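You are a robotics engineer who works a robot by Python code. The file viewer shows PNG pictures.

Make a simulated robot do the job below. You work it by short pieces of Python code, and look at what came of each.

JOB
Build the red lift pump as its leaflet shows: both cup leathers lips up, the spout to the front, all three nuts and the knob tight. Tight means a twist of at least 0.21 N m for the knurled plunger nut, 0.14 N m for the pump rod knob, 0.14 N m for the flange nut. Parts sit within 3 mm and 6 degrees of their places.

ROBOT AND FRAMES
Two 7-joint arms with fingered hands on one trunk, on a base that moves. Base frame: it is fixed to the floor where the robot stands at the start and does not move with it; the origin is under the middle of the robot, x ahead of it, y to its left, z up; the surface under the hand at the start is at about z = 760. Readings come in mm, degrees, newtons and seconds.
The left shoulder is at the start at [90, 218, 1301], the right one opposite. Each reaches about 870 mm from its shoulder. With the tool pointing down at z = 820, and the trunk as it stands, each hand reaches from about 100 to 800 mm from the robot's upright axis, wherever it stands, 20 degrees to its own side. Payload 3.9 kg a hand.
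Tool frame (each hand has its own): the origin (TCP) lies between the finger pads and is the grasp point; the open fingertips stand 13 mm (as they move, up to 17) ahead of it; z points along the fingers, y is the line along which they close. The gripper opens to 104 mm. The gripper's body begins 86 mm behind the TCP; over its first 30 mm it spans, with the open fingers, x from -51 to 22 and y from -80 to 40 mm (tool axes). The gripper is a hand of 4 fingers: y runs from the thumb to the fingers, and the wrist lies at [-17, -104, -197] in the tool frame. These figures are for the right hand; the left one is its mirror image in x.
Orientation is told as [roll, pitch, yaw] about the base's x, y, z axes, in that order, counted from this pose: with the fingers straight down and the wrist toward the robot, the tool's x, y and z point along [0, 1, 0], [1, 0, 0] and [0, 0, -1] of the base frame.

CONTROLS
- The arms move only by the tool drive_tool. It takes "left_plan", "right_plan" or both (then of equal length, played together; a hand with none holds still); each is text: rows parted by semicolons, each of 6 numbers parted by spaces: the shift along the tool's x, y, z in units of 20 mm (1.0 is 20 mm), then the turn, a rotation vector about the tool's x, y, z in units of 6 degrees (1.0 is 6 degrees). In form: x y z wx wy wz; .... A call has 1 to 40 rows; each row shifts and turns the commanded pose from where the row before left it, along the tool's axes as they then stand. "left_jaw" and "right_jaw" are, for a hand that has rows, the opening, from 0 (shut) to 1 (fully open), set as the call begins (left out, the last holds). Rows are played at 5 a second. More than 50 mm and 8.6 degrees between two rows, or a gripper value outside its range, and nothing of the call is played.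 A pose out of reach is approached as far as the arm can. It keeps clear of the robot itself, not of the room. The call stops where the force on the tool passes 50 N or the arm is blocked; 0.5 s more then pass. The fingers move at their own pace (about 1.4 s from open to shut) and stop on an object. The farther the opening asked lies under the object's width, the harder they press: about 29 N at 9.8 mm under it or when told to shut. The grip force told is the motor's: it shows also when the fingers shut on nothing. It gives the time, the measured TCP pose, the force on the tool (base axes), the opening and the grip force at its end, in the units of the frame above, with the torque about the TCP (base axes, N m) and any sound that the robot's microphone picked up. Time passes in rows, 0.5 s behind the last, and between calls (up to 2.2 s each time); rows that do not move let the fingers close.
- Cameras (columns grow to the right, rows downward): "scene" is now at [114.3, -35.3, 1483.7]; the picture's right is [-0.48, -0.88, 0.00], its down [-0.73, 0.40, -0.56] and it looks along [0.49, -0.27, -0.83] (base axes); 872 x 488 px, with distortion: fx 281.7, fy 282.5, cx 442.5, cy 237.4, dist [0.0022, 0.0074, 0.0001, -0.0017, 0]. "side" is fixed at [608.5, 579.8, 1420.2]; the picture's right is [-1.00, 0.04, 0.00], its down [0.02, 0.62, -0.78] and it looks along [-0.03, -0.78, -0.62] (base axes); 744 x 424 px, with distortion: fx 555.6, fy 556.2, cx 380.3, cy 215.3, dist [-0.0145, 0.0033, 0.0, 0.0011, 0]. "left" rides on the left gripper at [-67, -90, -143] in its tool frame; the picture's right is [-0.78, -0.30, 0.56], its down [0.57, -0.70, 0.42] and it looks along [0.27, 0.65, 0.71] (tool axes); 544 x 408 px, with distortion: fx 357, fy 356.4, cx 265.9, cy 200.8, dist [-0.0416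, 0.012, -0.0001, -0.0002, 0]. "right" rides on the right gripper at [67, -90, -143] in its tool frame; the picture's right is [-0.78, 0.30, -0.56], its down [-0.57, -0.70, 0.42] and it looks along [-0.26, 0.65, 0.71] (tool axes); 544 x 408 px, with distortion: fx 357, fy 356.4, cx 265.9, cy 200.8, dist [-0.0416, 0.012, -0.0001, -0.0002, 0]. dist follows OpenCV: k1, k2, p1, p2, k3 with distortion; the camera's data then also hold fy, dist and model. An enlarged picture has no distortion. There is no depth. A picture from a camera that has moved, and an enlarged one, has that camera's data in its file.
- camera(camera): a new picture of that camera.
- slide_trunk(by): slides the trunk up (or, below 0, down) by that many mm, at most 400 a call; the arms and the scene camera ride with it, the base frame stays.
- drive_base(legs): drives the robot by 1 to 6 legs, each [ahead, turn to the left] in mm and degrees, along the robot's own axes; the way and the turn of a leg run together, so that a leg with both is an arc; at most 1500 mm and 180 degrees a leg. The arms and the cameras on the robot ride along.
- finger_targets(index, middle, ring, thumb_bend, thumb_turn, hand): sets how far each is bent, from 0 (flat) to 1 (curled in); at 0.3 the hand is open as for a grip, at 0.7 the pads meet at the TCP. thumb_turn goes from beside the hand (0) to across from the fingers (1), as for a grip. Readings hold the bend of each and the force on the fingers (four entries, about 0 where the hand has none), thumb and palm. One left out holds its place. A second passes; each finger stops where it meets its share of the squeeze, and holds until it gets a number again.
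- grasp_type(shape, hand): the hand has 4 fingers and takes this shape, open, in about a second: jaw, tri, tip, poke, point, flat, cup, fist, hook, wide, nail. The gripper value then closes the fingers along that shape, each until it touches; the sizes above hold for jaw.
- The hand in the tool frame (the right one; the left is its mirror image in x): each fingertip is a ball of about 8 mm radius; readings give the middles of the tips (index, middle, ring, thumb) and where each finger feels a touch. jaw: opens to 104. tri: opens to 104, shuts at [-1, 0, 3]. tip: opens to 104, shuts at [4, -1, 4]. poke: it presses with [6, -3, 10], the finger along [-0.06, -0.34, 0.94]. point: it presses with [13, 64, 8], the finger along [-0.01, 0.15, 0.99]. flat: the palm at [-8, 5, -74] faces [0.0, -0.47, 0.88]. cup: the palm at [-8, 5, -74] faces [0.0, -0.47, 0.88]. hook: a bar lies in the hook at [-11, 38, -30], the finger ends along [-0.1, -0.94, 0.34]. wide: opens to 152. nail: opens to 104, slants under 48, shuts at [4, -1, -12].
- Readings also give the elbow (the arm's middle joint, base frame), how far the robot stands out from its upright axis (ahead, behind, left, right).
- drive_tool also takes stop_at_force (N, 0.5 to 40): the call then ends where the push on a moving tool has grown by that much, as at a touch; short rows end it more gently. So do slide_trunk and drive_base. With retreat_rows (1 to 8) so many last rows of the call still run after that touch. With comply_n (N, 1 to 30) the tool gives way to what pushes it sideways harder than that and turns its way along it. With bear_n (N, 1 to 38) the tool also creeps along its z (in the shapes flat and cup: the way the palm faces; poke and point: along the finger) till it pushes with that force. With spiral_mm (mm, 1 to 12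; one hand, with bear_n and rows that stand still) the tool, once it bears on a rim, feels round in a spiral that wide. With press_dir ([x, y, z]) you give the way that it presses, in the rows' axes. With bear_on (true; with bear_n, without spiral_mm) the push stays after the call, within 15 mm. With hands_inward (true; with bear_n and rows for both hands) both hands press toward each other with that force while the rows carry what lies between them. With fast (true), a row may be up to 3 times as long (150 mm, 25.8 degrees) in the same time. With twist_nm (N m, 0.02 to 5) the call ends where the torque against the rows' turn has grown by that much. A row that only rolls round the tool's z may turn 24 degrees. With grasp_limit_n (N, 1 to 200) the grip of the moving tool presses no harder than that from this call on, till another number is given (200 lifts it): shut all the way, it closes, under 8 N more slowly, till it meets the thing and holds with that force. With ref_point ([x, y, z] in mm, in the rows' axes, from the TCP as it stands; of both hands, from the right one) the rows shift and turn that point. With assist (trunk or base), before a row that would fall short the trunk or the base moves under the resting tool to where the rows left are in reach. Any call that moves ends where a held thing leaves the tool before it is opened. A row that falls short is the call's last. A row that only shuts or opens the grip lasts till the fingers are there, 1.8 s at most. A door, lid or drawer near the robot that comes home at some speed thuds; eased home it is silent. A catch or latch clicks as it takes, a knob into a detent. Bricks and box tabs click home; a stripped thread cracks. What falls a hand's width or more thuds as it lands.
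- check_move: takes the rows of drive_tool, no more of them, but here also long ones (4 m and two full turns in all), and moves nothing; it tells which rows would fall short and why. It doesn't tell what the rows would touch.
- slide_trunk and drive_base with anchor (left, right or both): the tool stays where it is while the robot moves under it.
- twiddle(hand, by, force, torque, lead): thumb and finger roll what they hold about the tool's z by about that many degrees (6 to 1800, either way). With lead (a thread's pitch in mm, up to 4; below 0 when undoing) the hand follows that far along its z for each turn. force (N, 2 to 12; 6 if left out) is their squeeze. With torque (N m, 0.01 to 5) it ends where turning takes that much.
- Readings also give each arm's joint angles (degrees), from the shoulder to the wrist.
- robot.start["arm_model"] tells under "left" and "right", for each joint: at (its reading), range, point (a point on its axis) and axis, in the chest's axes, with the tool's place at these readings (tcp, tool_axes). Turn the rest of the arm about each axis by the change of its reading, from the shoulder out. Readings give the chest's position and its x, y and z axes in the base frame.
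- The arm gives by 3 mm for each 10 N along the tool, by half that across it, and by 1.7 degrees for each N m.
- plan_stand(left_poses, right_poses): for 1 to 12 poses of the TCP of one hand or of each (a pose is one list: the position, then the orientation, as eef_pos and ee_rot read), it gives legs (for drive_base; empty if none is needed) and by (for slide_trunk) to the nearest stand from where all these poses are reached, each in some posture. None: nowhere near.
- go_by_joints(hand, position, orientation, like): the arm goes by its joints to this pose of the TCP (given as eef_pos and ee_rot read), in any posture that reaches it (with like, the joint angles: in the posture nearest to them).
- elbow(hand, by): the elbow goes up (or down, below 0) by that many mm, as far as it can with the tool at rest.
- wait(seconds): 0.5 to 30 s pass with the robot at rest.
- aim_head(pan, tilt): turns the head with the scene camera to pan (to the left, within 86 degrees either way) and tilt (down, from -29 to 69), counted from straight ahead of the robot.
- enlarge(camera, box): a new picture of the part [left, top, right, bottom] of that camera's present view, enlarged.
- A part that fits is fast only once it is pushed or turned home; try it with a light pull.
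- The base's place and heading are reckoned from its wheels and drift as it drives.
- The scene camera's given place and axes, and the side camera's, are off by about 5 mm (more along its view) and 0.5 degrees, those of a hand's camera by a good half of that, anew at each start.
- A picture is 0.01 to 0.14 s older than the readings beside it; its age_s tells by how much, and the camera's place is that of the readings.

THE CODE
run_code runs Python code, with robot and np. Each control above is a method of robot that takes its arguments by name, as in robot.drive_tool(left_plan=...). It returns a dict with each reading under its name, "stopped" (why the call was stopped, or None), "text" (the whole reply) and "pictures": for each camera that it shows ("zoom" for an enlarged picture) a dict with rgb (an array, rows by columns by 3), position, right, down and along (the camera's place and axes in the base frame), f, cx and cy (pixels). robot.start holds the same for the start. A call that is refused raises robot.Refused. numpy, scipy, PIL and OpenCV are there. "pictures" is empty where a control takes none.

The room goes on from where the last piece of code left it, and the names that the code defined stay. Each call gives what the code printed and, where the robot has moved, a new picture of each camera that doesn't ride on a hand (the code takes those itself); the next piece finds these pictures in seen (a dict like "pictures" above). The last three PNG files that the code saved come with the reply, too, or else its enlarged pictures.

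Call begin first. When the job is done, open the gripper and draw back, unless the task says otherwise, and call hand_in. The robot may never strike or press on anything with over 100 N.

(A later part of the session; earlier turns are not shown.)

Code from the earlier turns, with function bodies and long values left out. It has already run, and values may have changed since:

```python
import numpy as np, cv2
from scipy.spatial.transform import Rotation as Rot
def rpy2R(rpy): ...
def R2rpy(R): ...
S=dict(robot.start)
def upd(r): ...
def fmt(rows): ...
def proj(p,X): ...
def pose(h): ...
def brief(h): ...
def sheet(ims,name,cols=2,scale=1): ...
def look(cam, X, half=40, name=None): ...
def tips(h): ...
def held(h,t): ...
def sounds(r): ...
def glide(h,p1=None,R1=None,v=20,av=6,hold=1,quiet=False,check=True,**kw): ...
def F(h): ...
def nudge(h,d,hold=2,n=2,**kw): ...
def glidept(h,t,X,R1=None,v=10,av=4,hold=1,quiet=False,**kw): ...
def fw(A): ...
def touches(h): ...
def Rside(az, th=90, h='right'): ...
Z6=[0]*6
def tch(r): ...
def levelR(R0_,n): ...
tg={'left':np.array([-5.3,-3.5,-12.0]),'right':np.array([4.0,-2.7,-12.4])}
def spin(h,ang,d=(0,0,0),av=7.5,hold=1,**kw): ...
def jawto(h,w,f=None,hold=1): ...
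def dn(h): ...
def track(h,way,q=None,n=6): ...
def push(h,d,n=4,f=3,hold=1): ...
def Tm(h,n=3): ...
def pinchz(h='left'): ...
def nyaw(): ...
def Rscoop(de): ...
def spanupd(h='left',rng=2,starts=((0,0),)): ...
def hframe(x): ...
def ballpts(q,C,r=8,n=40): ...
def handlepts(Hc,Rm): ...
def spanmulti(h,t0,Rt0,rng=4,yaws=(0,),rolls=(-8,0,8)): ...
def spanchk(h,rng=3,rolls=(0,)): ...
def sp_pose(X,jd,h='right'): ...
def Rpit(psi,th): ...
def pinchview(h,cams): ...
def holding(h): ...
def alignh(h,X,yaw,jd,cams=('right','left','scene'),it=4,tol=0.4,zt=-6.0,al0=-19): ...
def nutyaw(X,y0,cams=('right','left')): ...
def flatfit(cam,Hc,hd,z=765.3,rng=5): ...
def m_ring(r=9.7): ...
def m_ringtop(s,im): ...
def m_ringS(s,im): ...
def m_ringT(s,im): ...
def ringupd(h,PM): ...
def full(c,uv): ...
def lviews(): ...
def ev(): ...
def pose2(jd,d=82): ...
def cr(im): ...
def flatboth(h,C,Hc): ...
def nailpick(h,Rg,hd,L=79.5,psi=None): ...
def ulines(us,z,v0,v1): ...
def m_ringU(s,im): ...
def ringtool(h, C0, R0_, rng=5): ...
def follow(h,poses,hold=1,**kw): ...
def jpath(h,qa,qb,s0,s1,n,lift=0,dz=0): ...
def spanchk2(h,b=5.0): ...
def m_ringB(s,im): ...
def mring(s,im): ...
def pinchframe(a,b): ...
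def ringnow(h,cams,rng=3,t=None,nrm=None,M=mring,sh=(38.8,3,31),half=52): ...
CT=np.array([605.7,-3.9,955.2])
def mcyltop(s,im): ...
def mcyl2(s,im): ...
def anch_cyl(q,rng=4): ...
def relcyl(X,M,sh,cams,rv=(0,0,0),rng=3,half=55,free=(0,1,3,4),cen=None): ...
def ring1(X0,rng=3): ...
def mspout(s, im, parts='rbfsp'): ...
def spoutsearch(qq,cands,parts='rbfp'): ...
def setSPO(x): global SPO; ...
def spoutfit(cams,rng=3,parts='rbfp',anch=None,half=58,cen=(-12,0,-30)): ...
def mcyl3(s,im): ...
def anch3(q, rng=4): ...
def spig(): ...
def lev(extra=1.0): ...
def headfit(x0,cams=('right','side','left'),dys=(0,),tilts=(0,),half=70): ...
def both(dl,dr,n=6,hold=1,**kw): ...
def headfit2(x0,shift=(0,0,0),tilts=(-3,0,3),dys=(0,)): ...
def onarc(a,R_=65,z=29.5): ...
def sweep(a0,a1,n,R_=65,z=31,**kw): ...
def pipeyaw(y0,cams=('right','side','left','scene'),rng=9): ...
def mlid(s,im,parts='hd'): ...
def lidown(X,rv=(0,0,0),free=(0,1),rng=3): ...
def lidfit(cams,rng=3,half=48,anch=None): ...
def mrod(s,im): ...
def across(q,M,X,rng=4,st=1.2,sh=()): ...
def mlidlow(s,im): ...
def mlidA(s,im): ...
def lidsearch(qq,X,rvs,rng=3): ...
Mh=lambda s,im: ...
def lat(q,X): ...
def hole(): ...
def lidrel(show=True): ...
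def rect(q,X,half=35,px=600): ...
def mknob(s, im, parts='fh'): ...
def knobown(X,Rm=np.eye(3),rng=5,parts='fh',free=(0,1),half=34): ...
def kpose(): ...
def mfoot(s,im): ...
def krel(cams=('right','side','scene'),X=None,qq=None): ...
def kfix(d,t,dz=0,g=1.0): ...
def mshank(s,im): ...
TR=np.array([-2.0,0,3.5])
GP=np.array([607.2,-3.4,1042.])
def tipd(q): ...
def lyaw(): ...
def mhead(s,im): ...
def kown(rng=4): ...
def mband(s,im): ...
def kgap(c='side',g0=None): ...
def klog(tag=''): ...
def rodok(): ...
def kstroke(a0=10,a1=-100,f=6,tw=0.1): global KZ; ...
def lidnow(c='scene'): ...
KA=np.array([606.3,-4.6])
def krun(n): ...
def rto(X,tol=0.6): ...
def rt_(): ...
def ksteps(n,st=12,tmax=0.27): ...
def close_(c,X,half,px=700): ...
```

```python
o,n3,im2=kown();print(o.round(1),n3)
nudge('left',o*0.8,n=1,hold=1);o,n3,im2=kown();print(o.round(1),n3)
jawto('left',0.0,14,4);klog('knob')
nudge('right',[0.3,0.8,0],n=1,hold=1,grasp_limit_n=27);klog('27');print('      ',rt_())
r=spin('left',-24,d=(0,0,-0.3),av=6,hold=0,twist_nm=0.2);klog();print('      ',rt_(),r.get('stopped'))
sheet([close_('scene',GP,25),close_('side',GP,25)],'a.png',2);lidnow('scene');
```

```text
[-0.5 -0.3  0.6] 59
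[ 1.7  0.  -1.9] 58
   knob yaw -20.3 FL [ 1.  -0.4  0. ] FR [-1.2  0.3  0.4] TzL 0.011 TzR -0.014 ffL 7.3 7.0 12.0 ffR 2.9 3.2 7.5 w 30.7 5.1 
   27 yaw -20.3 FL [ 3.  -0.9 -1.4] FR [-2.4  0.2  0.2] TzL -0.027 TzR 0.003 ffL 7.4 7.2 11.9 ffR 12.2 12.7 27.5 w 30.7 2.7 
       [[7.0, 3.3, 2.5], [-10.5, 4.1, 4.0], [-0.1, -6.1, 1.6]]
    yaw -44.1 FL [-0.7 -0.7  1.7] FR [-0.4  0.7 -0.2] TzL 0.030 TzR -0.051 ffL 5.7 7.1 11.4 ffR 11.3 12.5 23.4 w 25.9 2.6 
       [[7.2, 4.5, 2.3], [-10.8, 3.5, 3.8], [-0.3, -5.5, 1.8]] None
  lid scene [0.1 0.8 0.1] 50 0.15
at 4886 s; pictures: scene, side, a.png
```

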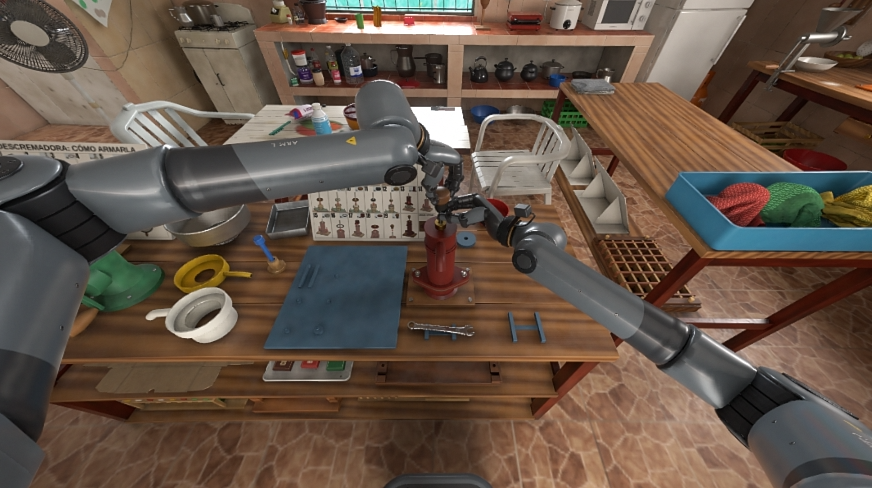

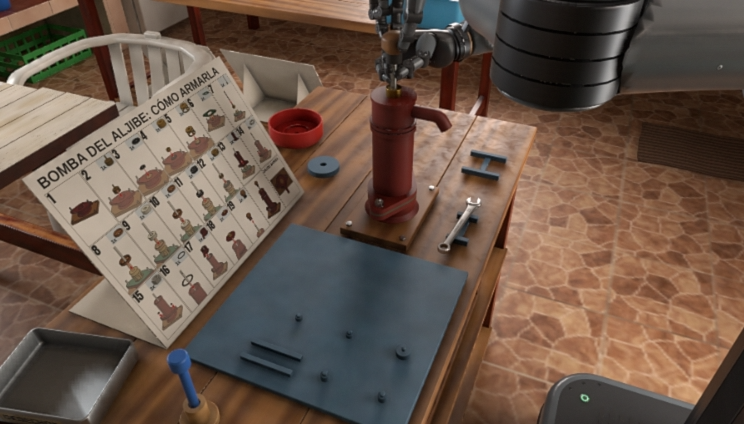

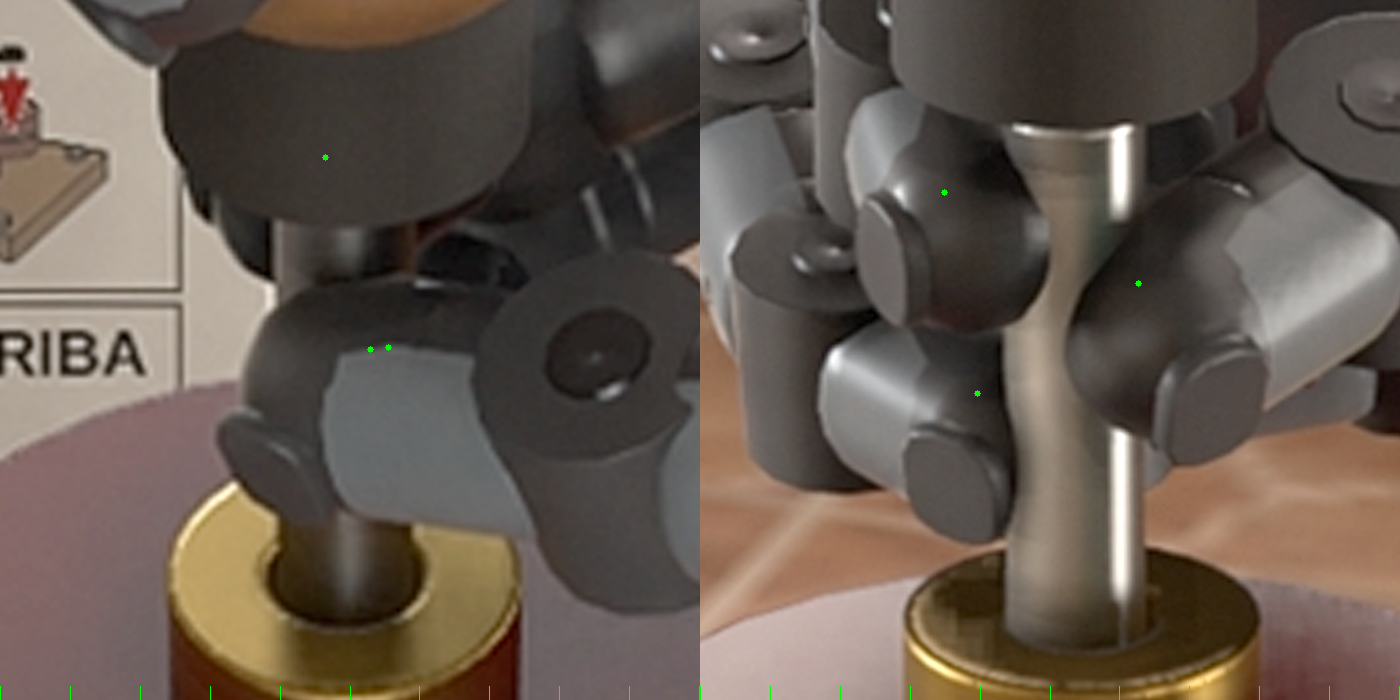

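```python
for k in range(3):
    r=spin('left',-18,d=(0,0,-0.1),av=6,hold=0,twist_nm=0.12);klog();print('      ',rt_(),r.get('stopped'))
    tt=touches('right')
    if r.get('stopped') or np.linalg.norm(F('right')[:2])>3.5 or len(tt)<3 or abs(tt[:,2].mean()-2.8)>2: break
sheet([close_('scene',GP,25),close_('side',GP,25)],'a.png',2);lidnow('scene');
```

```text
yaw -62.3 FL [-1.8 -1.8  3.6] FR [ 1.3 -0.3  0.7] TzL 0.080 TzR -0.046 ffL 4.0 6.9 11.3 ffR 13.3 13.3 22.5 w 24.4 1.6 
       [[6.6, 5.1, 3.0], [-11.2, 3.7, 6.7], [-0.5, -4.4, 1.4]] None
    yaw -79.9 FL [-4.5 -4.   0.8] FR [ 0.1 -0.3  0.2] TzL -0.029 TzR 0.030 ffL 0.0 4.4 5.6 ffR 0.0 0.1 0.1 w 13.5 0.2 stopped in row 3 (right hand): the held thing left the tool;
       [] stopped in row 3 (right hand): the held thing left the tool; the commanded pose is now the measured one
  lid scene [2.5 4.  2.7] 29 0.16
at 4889 s; pictures: scene, side, a.png
```

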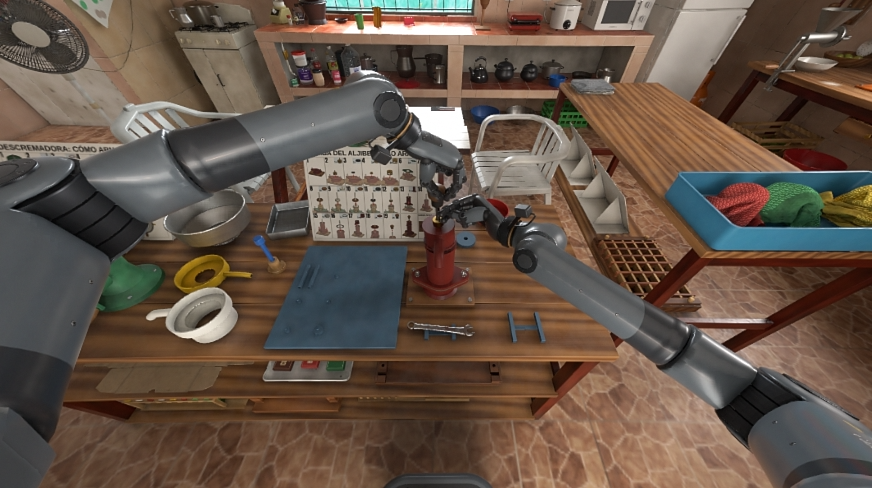

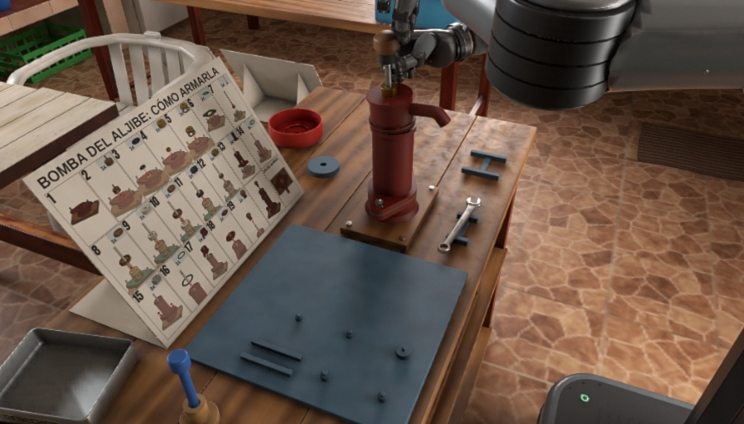

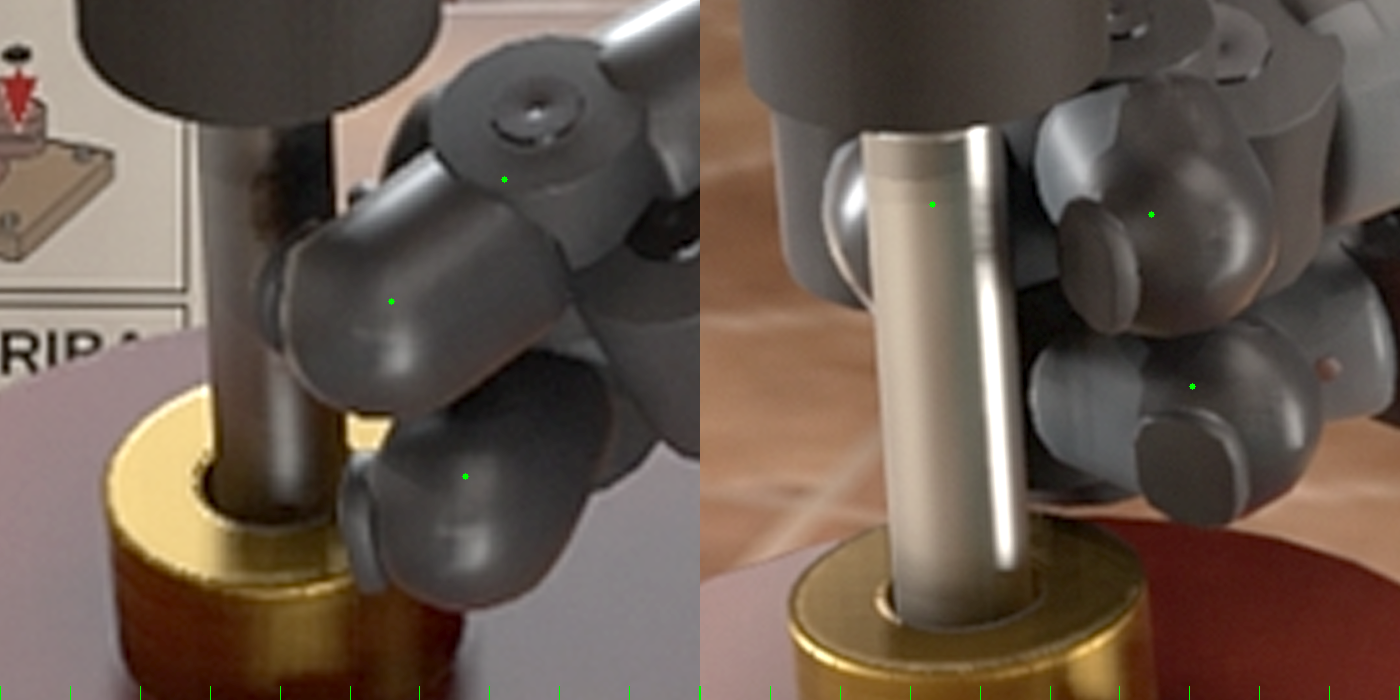

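```python
print(S['left_fingertips'],S['right_fingertips'],tch(S))
sheet([look('scene',GP+[0,0,-20],90)['rgb'],look('side',GP+[0,0,-25],85)['rgb'],look('left',GP+[0,0,30],60)['rgb'],look('right',GP+[0,0,10],80)['rgb']],'a.png',2)
```

```text
[[-6.9, 5.6, 1.6], [12.3, 12.9, 3.1], [29.9, -3.7, -63.9], [-5.7, -6.8, -0.9]] [[5.7, -6.3, -0.1], [-10.5, -7.5, -2.7], [-30.1, -5.8, -63.8], [-1.4, 13.7, -7.3]] ['left_touch: [-, [16.2, 9.0, 11.5], -, [0.2, -5.3, 5.9]]']
at 4889 s; pictures: a.png
```

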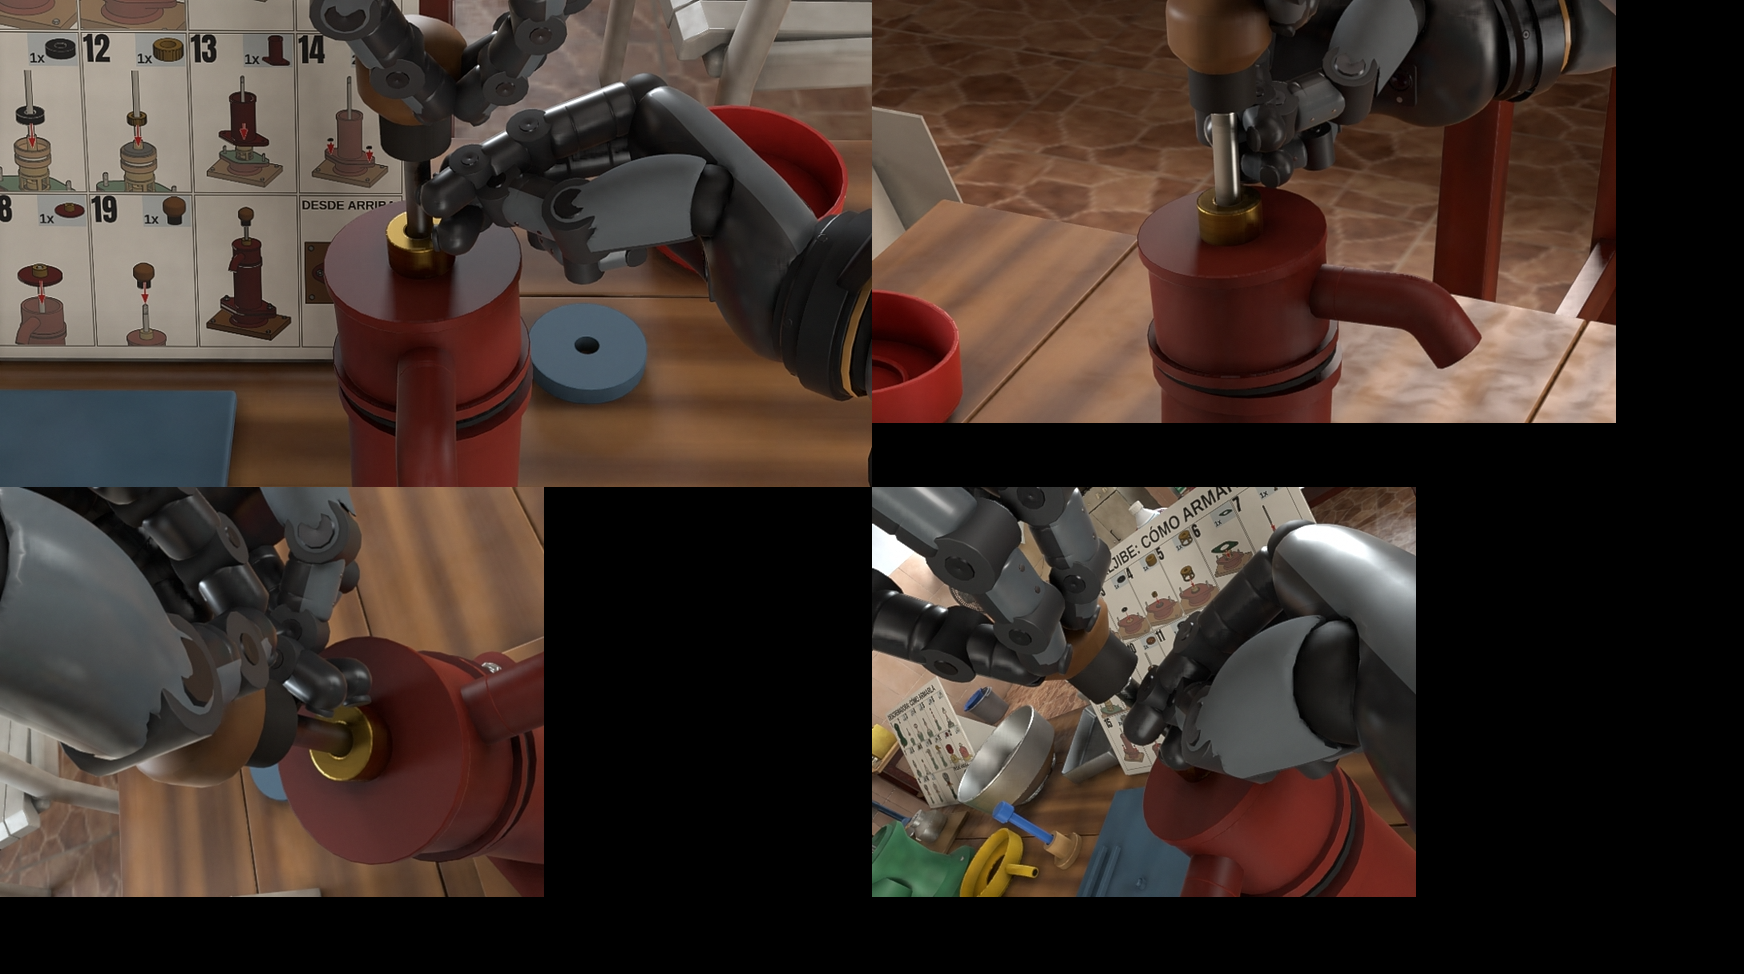

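```python
r=push('right',[0,-30,5],n=6,f=4,hold=1)
for w in (0.2,0.26,0.32,0.4,0.58):
    jawto('left',w,5,1);print(S['left_gripper_width'],F('left').round(1))
jawto('right',0.24,6,1);upd(robot.wait(seconds=0.5));klog('open')
sheet([lidnow('scene'),lidnow('side'),look('right',CT+[0,0,60],70)['rgb'],look('side',CT+[0,0,20],60)['rgb']],'a.png',2)
```

```text
right p [ 608.3  -38.  1049.8] rpy [80.1  0.   0.1] F [0.2 1.1 0.8] T [ 0.   -0.01  0.04] w 0.2 gf 27.0 ff [0.1, 0.0, 0.1, 0.0, 0.0, 0.0] stop: None
23.9 [-3.8 -2.5  0.9]
28.5 [-1.8 -0.3  0.9]
34.4 [ 0.2 -0.2 -0.2]
41.3 [-0.1  0.3 -0.2]
57.8 [0.1 0.1 0.1]
   open yaw -79.9 FL [ 0.4  0.6 -0.1] FR [ 0.  -0.2  0. ] TzL 0.020 TzR -0.020 ffL 0.0 0.0 0.0 ffR 0.0 0.0 0.0 w 57.9 11.0 
  lid scene [1.1 0.5 1.2] 61 0.12
  lid side [0.8 0.3 0.1] 74 0.08
at 4904 s; pictures: scene, side, a.png
```

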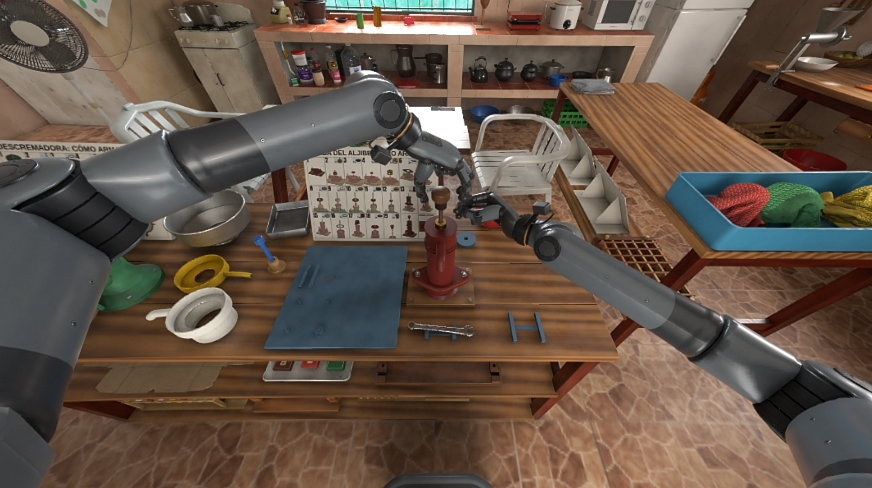

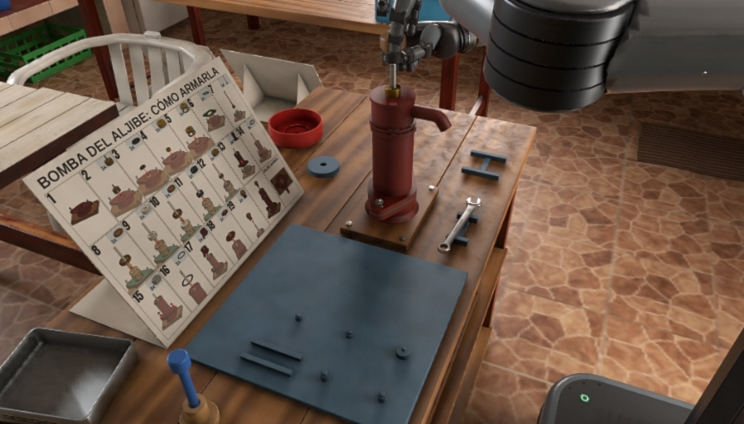

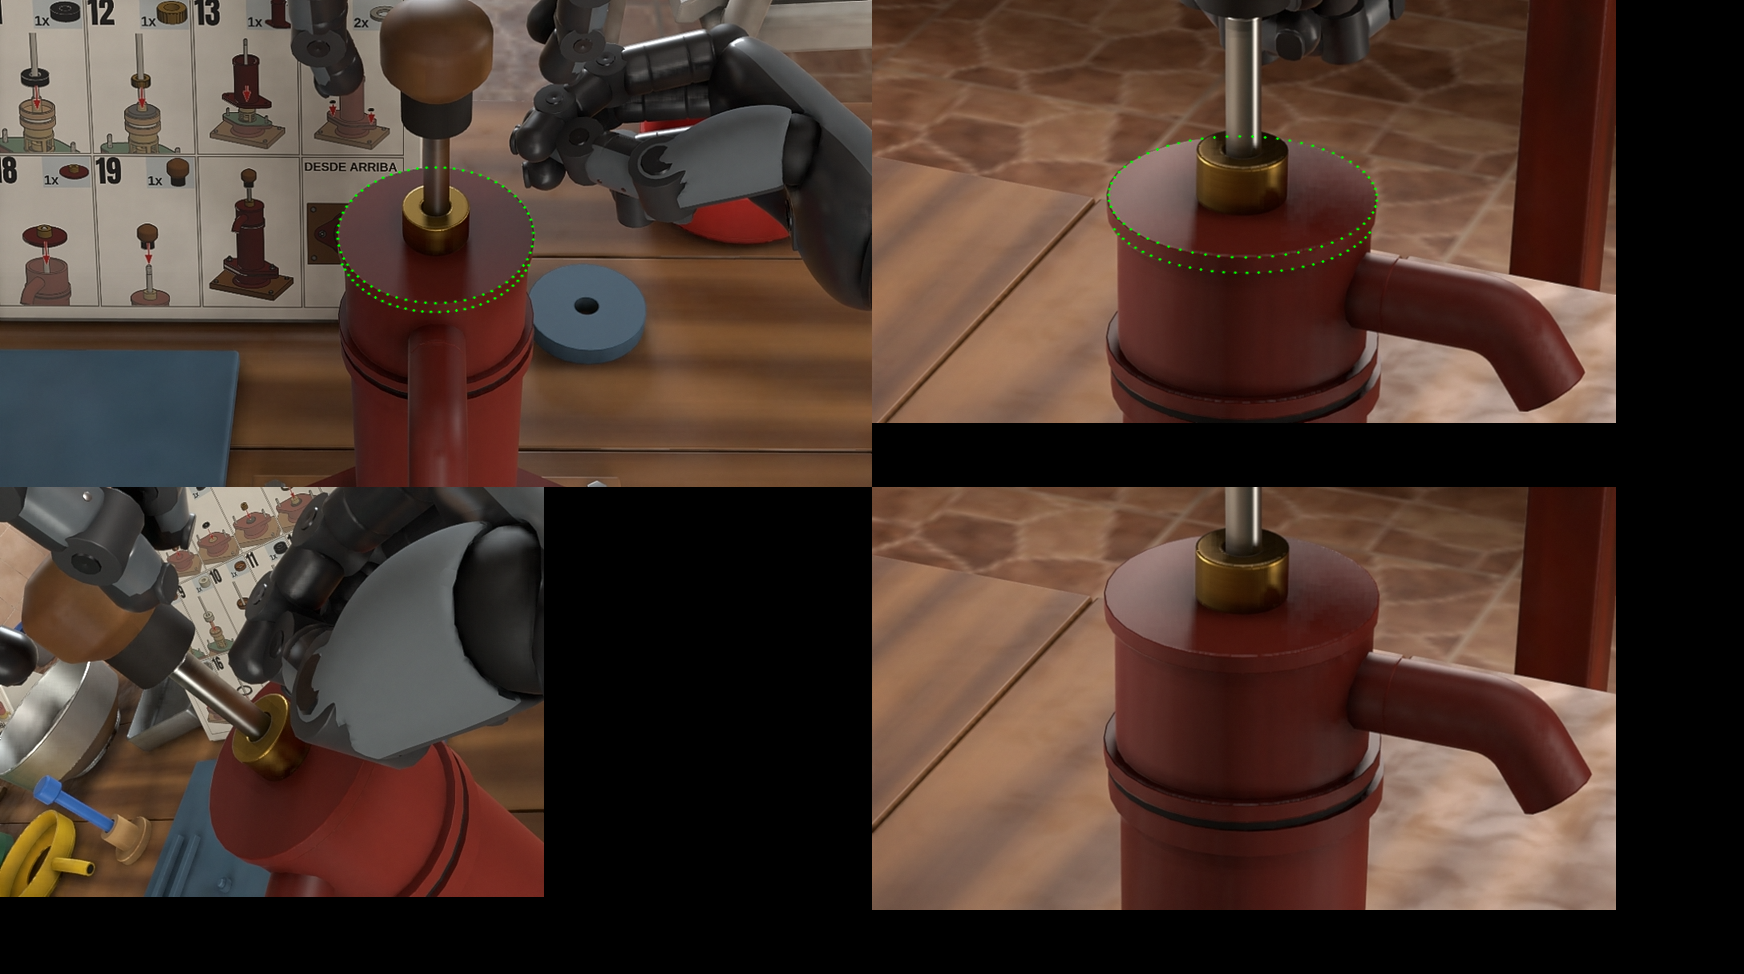

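```python
p,R=pose('right');glide('right',p+[0,-55,25],v=12)
jawto('right',0.7,10,3);print(S['right_fingertips'],S['right_bend'])
p,R=pose('left');glide('left',p+[0,0,60],v=12)
upd(robot.grasp_type(shape='poke',hand='left'));print(S['left_fingertips'],S['left_bend'],S['left_gripper_width'])
print(S['left_joint angles'],S['left_elbow'])
X=np.r_[KA,1112.]
sheet([tipd(look(c,X+[0,0,25],80)) for c in ('right','side','scene','left')],'a.png',2)
```

```text
right p [ 608.1  -90.8 1076.3] rpy [80.1  0.1  0.1] F [ 0.4 -0.2  0.1] T [-0.01 -0.01 -0.04] w 11.0 gf 0.1 ff [0.0, 0.1, 0.1, 0.0, 0.1, 0.0] stop: None
[[11.0, 43.8, 3.9], [-10.7, 43.8, 3.7], [-29.7, -7.6, -54.7], [-0.4, -44.9, 3.0]] [0.42, 0.42, 0.95, 0.42, 0.99]
left p [ 602.1   -6.2 1164.4] rpy [  3.7  -2.6 -79.9] F [ 0.4 -0.5 -1.2] T [-0.01 -0.02 -0.01] w 57.9 gf 0.0 ff [0.0, 0.0, 0.0, 0.1, 0.0, 0.1] stop: None
[[-7.0, 5.9, 5.0], [10.9, -2.5, -41.3], [30.3, -6.5, -50.9], [-12.3, 0.5, -36.4]] [0.68, 0.9, 0.93, 1.0, 0.94] 0.1
[81.9, 50.4, -58.7, 94.6, 103.8, -63.8, -21.1] [458.6, 184.8, 1289.7]
at 4914 s; pictures: scene, side, a.png
```

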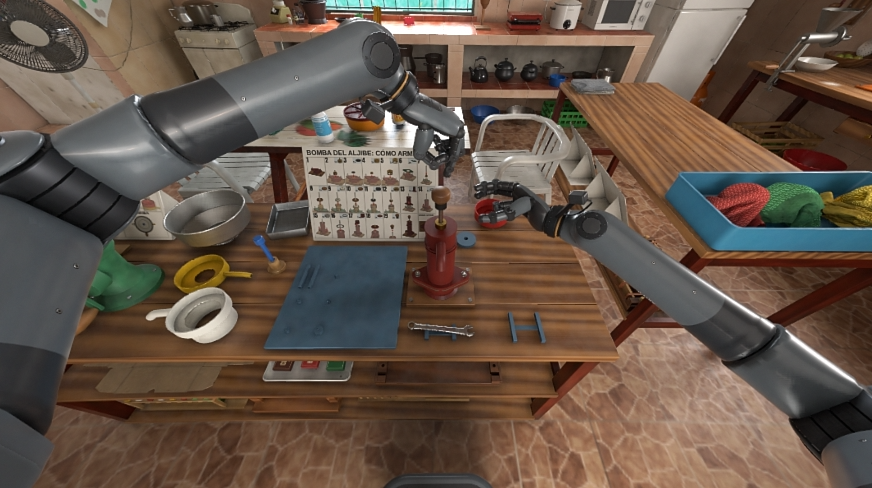

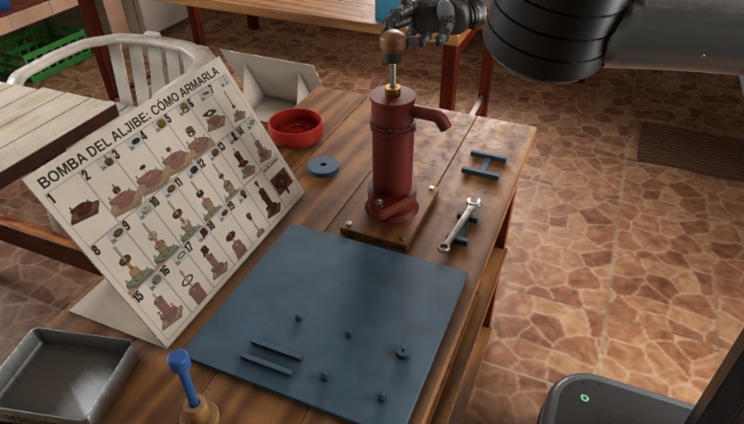

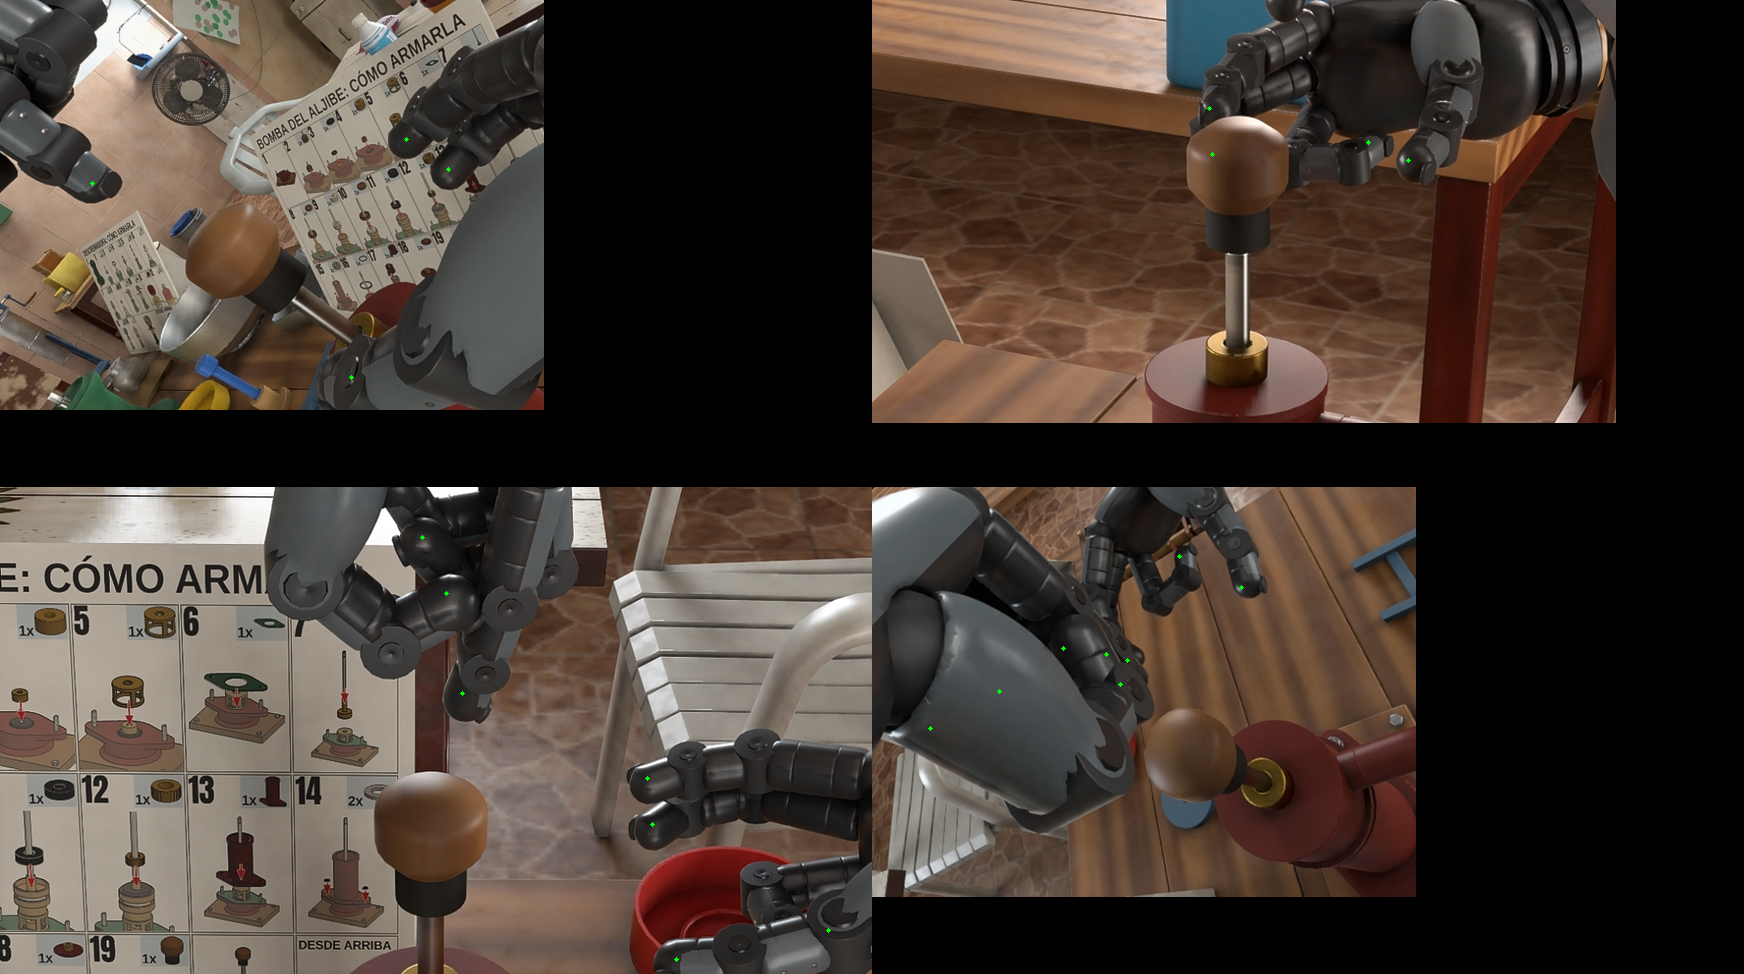

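```python
PT=np.array([-7,5.9,5.]);fd=np.array([0.06,-0.34,0.94]);fd/=np.linalg.norm(fd)
RP=levelR(rpy2R([0,0,-75]),fd) if False else None
Ra=rpy2R([0,0,-75]);a_=Ra@fd;ax=np.cross(a_,[0,0,-1.]);RP=Rot.from_rotvec(ax/np.linalg.norm(ax)*np.arcsin(np.linalg.norm(ax))).as_matrix()@Ra;print(R2rpy(RP).round(1),(RP@fd).round(3))
tg['left']=PT.copy();KA=np.array([607.3,-3.6])
glidept('left',PT,np.r_[KA,1134.],RP,v=8,av=4,stop_at_force=3,hold=2)
TR=np.array([0,0,3.5]);tg['right']=TR.copy()
track('right',[(np.r_[KA,1097]-Rside(a,88)@TR,Rside(a,88)) for a in (100,80,60)])
glidept('right',TR,np.r_[KA,1097]-fw(100)*60,Rside(100,88),v=10,av=4,stop_at_force=3,hold=2)
X=np.r_[KA,1108.]
def close2(c,X,half,px=600):
    q=rect(look(c,X,half),X,half,px);im=np.clip(q['rgb'].astype(float)**0.8*3.4,0,255).astype(np.uint8)
    for k in range(-(half//5)*5,half+1,5):
        u=int(round(q['cx']+k*(px-1)/2/half));cv2.line(im,(u,px-14),(u,px),(0,255,0),1)
    for t in list(tips('right')[[0,1,3]])+[tips('left')[0]]:
        u=proj(q,t);cv2.circle(im,(int(round(u[0])),int(round(u[1]))),3,(0,255,0),-1)
    return im
sheet([close2(c,X,40) for c in ('scene','side','right')],'a.png',3)
```

```text
[ -3.7 -19.8 -74.4] [ 0. -0. -1.]
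  at [ 606.8   -3.7 1133. ] F [-0.3 -0.1  0.2] [67.9, 54.0, -51.8, 95.9, 111.3, -50.9, -27.5] 
    0.5 [ 25.  48. -27. 106. 108. -26.  35.] 0.0 38 [ 209. -418. 1091.]
    1.0 [ 28.  41. -27. 101. 111. -30.  31.] 0.0 43 [ 230. -388. 1076.]
    0.5 [ 29.  50. -41. 111.  77.  -7.  68.] 0.0 33 [ 222. -417. 1100.]
    1.0 [ 13.  27. -27. 113.  40. -21.  81.] 0.0 31 [ 165. -339. 1009.]
    0.5 [  5.  10. -24. 115.  19. -26.  84.] 0.0 29 [ 127. -262.  976.]
    1.0 [ -1.  -6. -23. 114.  -0. -27.  84.] 0.0 17 [  94. -183.  972.]
  at [ 617.2  -66.  1097.9] F [ 0.2 -0.1 -0.1] [24.8, 42.7, -19.1, 97.3, 117.5, -38.4, 24.8]
at 4918 s; pictures: scene, side, a.png
```

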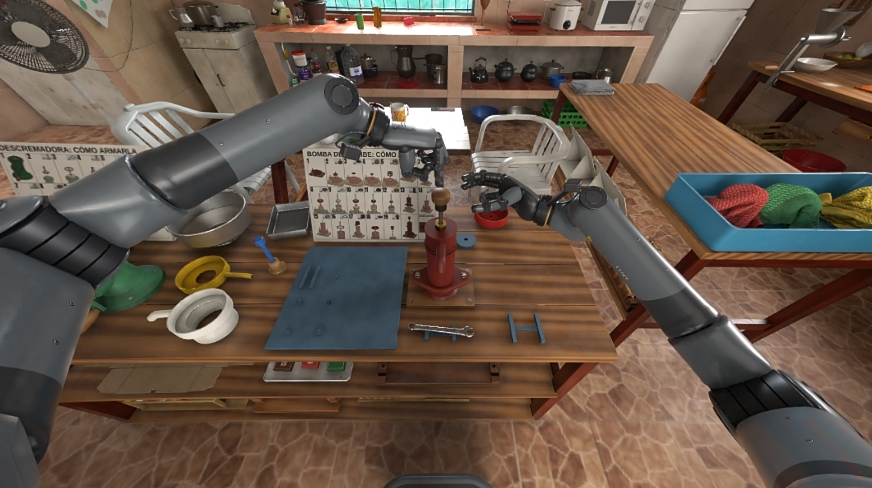

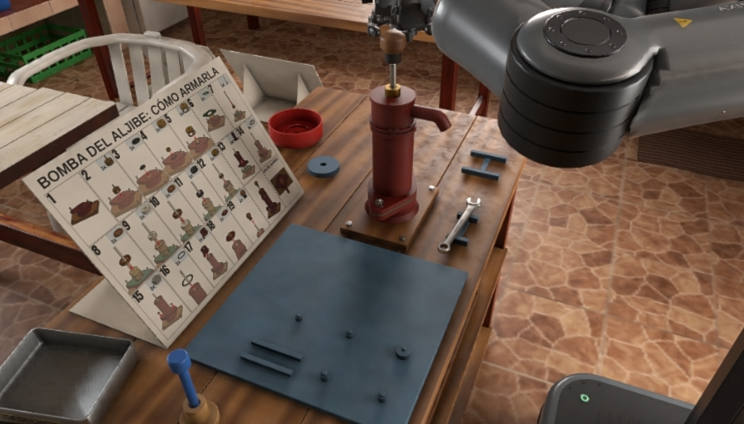

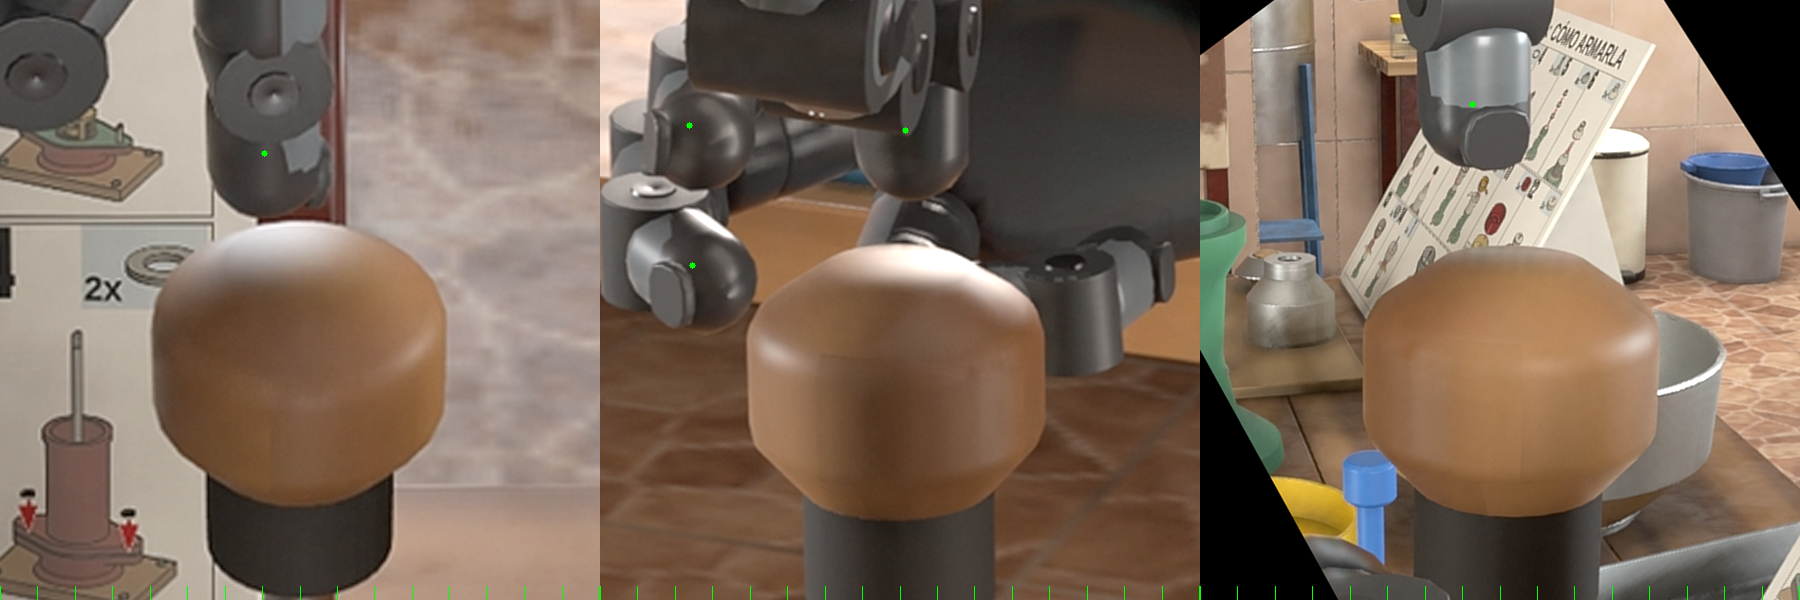

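```python
print(S['left_fingertips'][0])
push('left',[3.7,-4.2,-8],n=4,f=2.5,hold=2)
sheet([close2(c,X,40) for c in ('scene','side','right')],'a.png',3)
```

```text
[-7.7, 1.1, 2.8]
left p [ 615.7    0.7 1128.3] rpy [ -3.7 -19.3 -73.9] F [ 1.4 -0.  -0.7] T [-0.01 -0.01  0.  ] w 0.1 gf 0.2 ff [0.0, 0.0, 0.0, 0.0, 0.1, 0.0] stop: None
at 4919 s; pictures: scene, side, a.png
```

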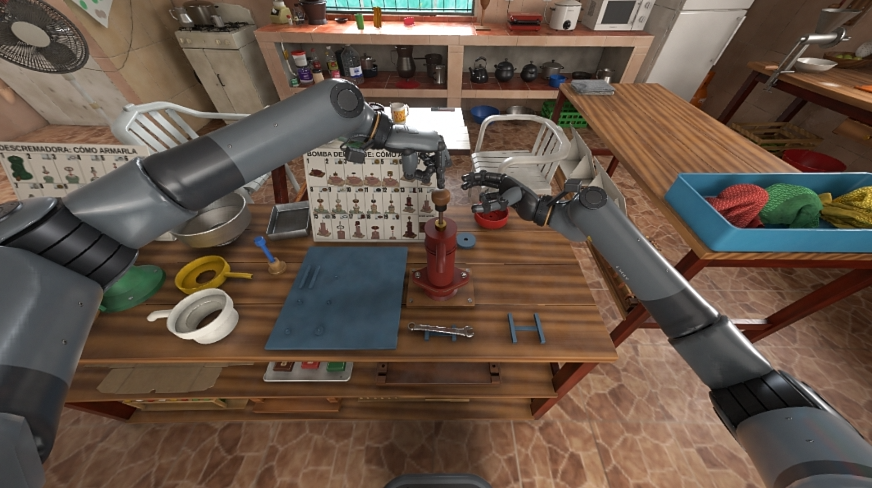

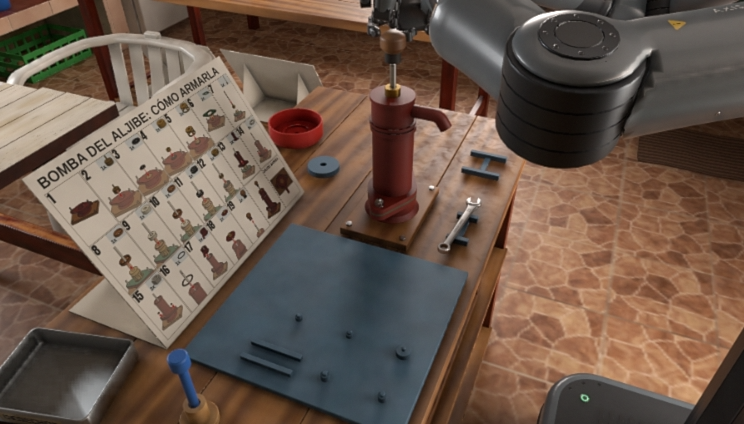

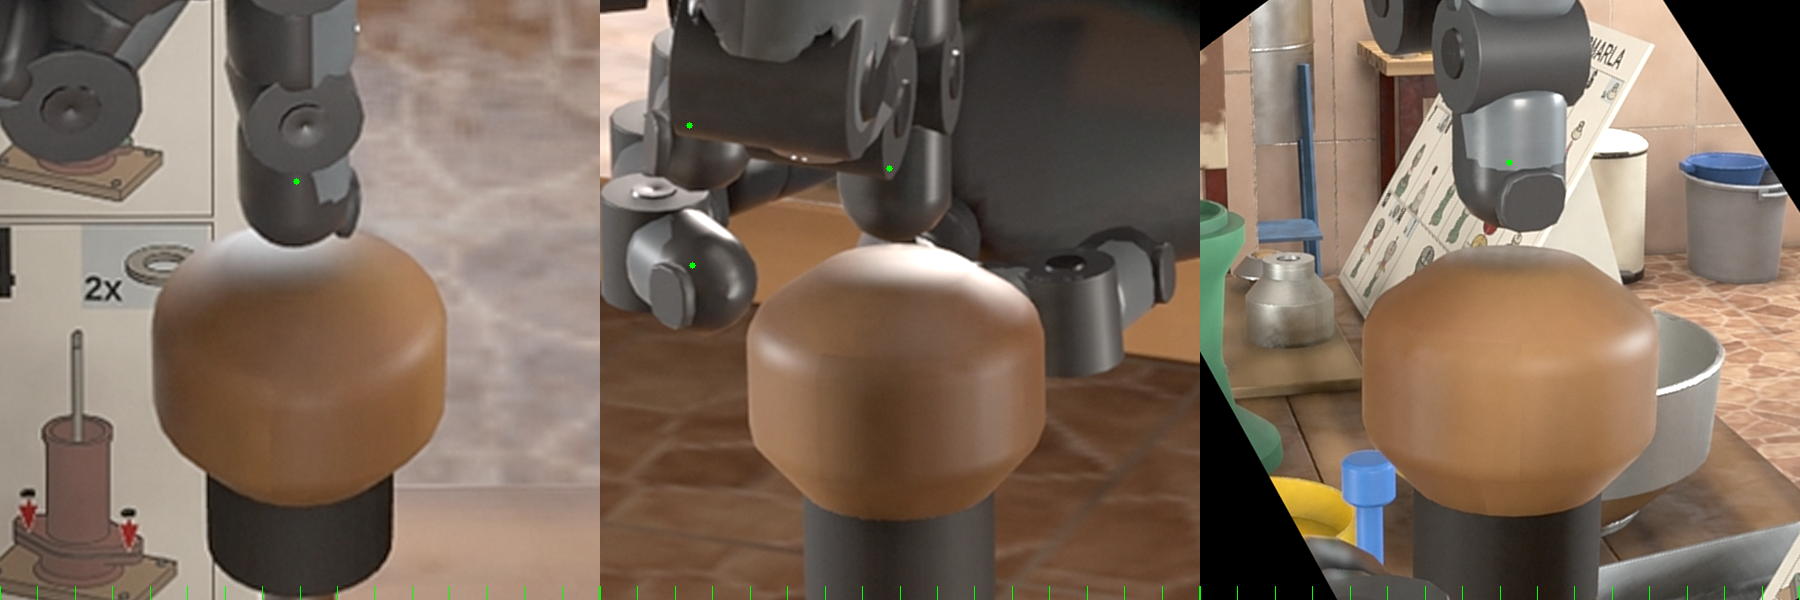

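```python
PT=np.array([-7.5,0.8,2.8]);tg['left']=PT.copy()
jawto('right',0.6,10,1)
glidept('right',TR,np.r_[KA,1097],Rside(100,88),v=7,stop_at_force=2.5,hold=2);print((tips('right')-np.r_[KA,1097]).round(1))
def press(f,n=6,on=False):
    kw=dict(bear_on=True) if on else {}
    r=upd(robot.drive_tool(left_plan=fmt([Z6]*n),bear_n=f,press_dir=dn('left'),**kw));sounds(r);brief('left');return r
push('left',[0,0,-6],n=6,f=2.5,hold=1)
press(8,6);print(tch(S),S['left_fingertips'][0])
X=np.r_[KA,1100.]
sheet([close2(c,X,45) for c in ('scene','side','right')],'a.png',3);lidnow('scene');lidnow('side');
```

```text
at [ 607.    -2.2 1095.4] F [ 0.2 -0.1 -0.1] [28.1, 41.0, -27.8, 101.0, 111.3, -29.4, 30.7] 
[[ 38.    9.7   8.3]
 [ 38.1   6.7 -12. ]
 [  2.6 -58.2 -29.4]
 [-38.8  -6.7  -1.5]]
left p [ 616.2    0.2 1122.7] rpy [ -3.7 -19.3 -73.9] F [-0.2 -0.3  2. ] T [-0.01  0.03  0.  ] w 0.1 gf 0.0 ff [1.1, 0.0, 0.1, 0.1, 0.0, 0.0] stop: None
left p [ 615.1   -0.  1121.4] rpy [ -3.7 -19.6 -73.9] F [-0.8 -0.8  6.2] T [-0.08  0.08  0.01] w 0.1 gf 0.0 ff [6.7, 0.0, 0.1, 0.0, 0.0, 0.1] stop: None
['left_touch: [[-8.7, 2.2, 10.0], -, -, -]'] [-7.3, 0.7, 3.0]
  lid scene [0.9 0.2 1. ] 56 0.16
  lid side [0.5 0.2 0. ] 86 0.07
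at 4927 s; pictures: scene, side, a.png
```

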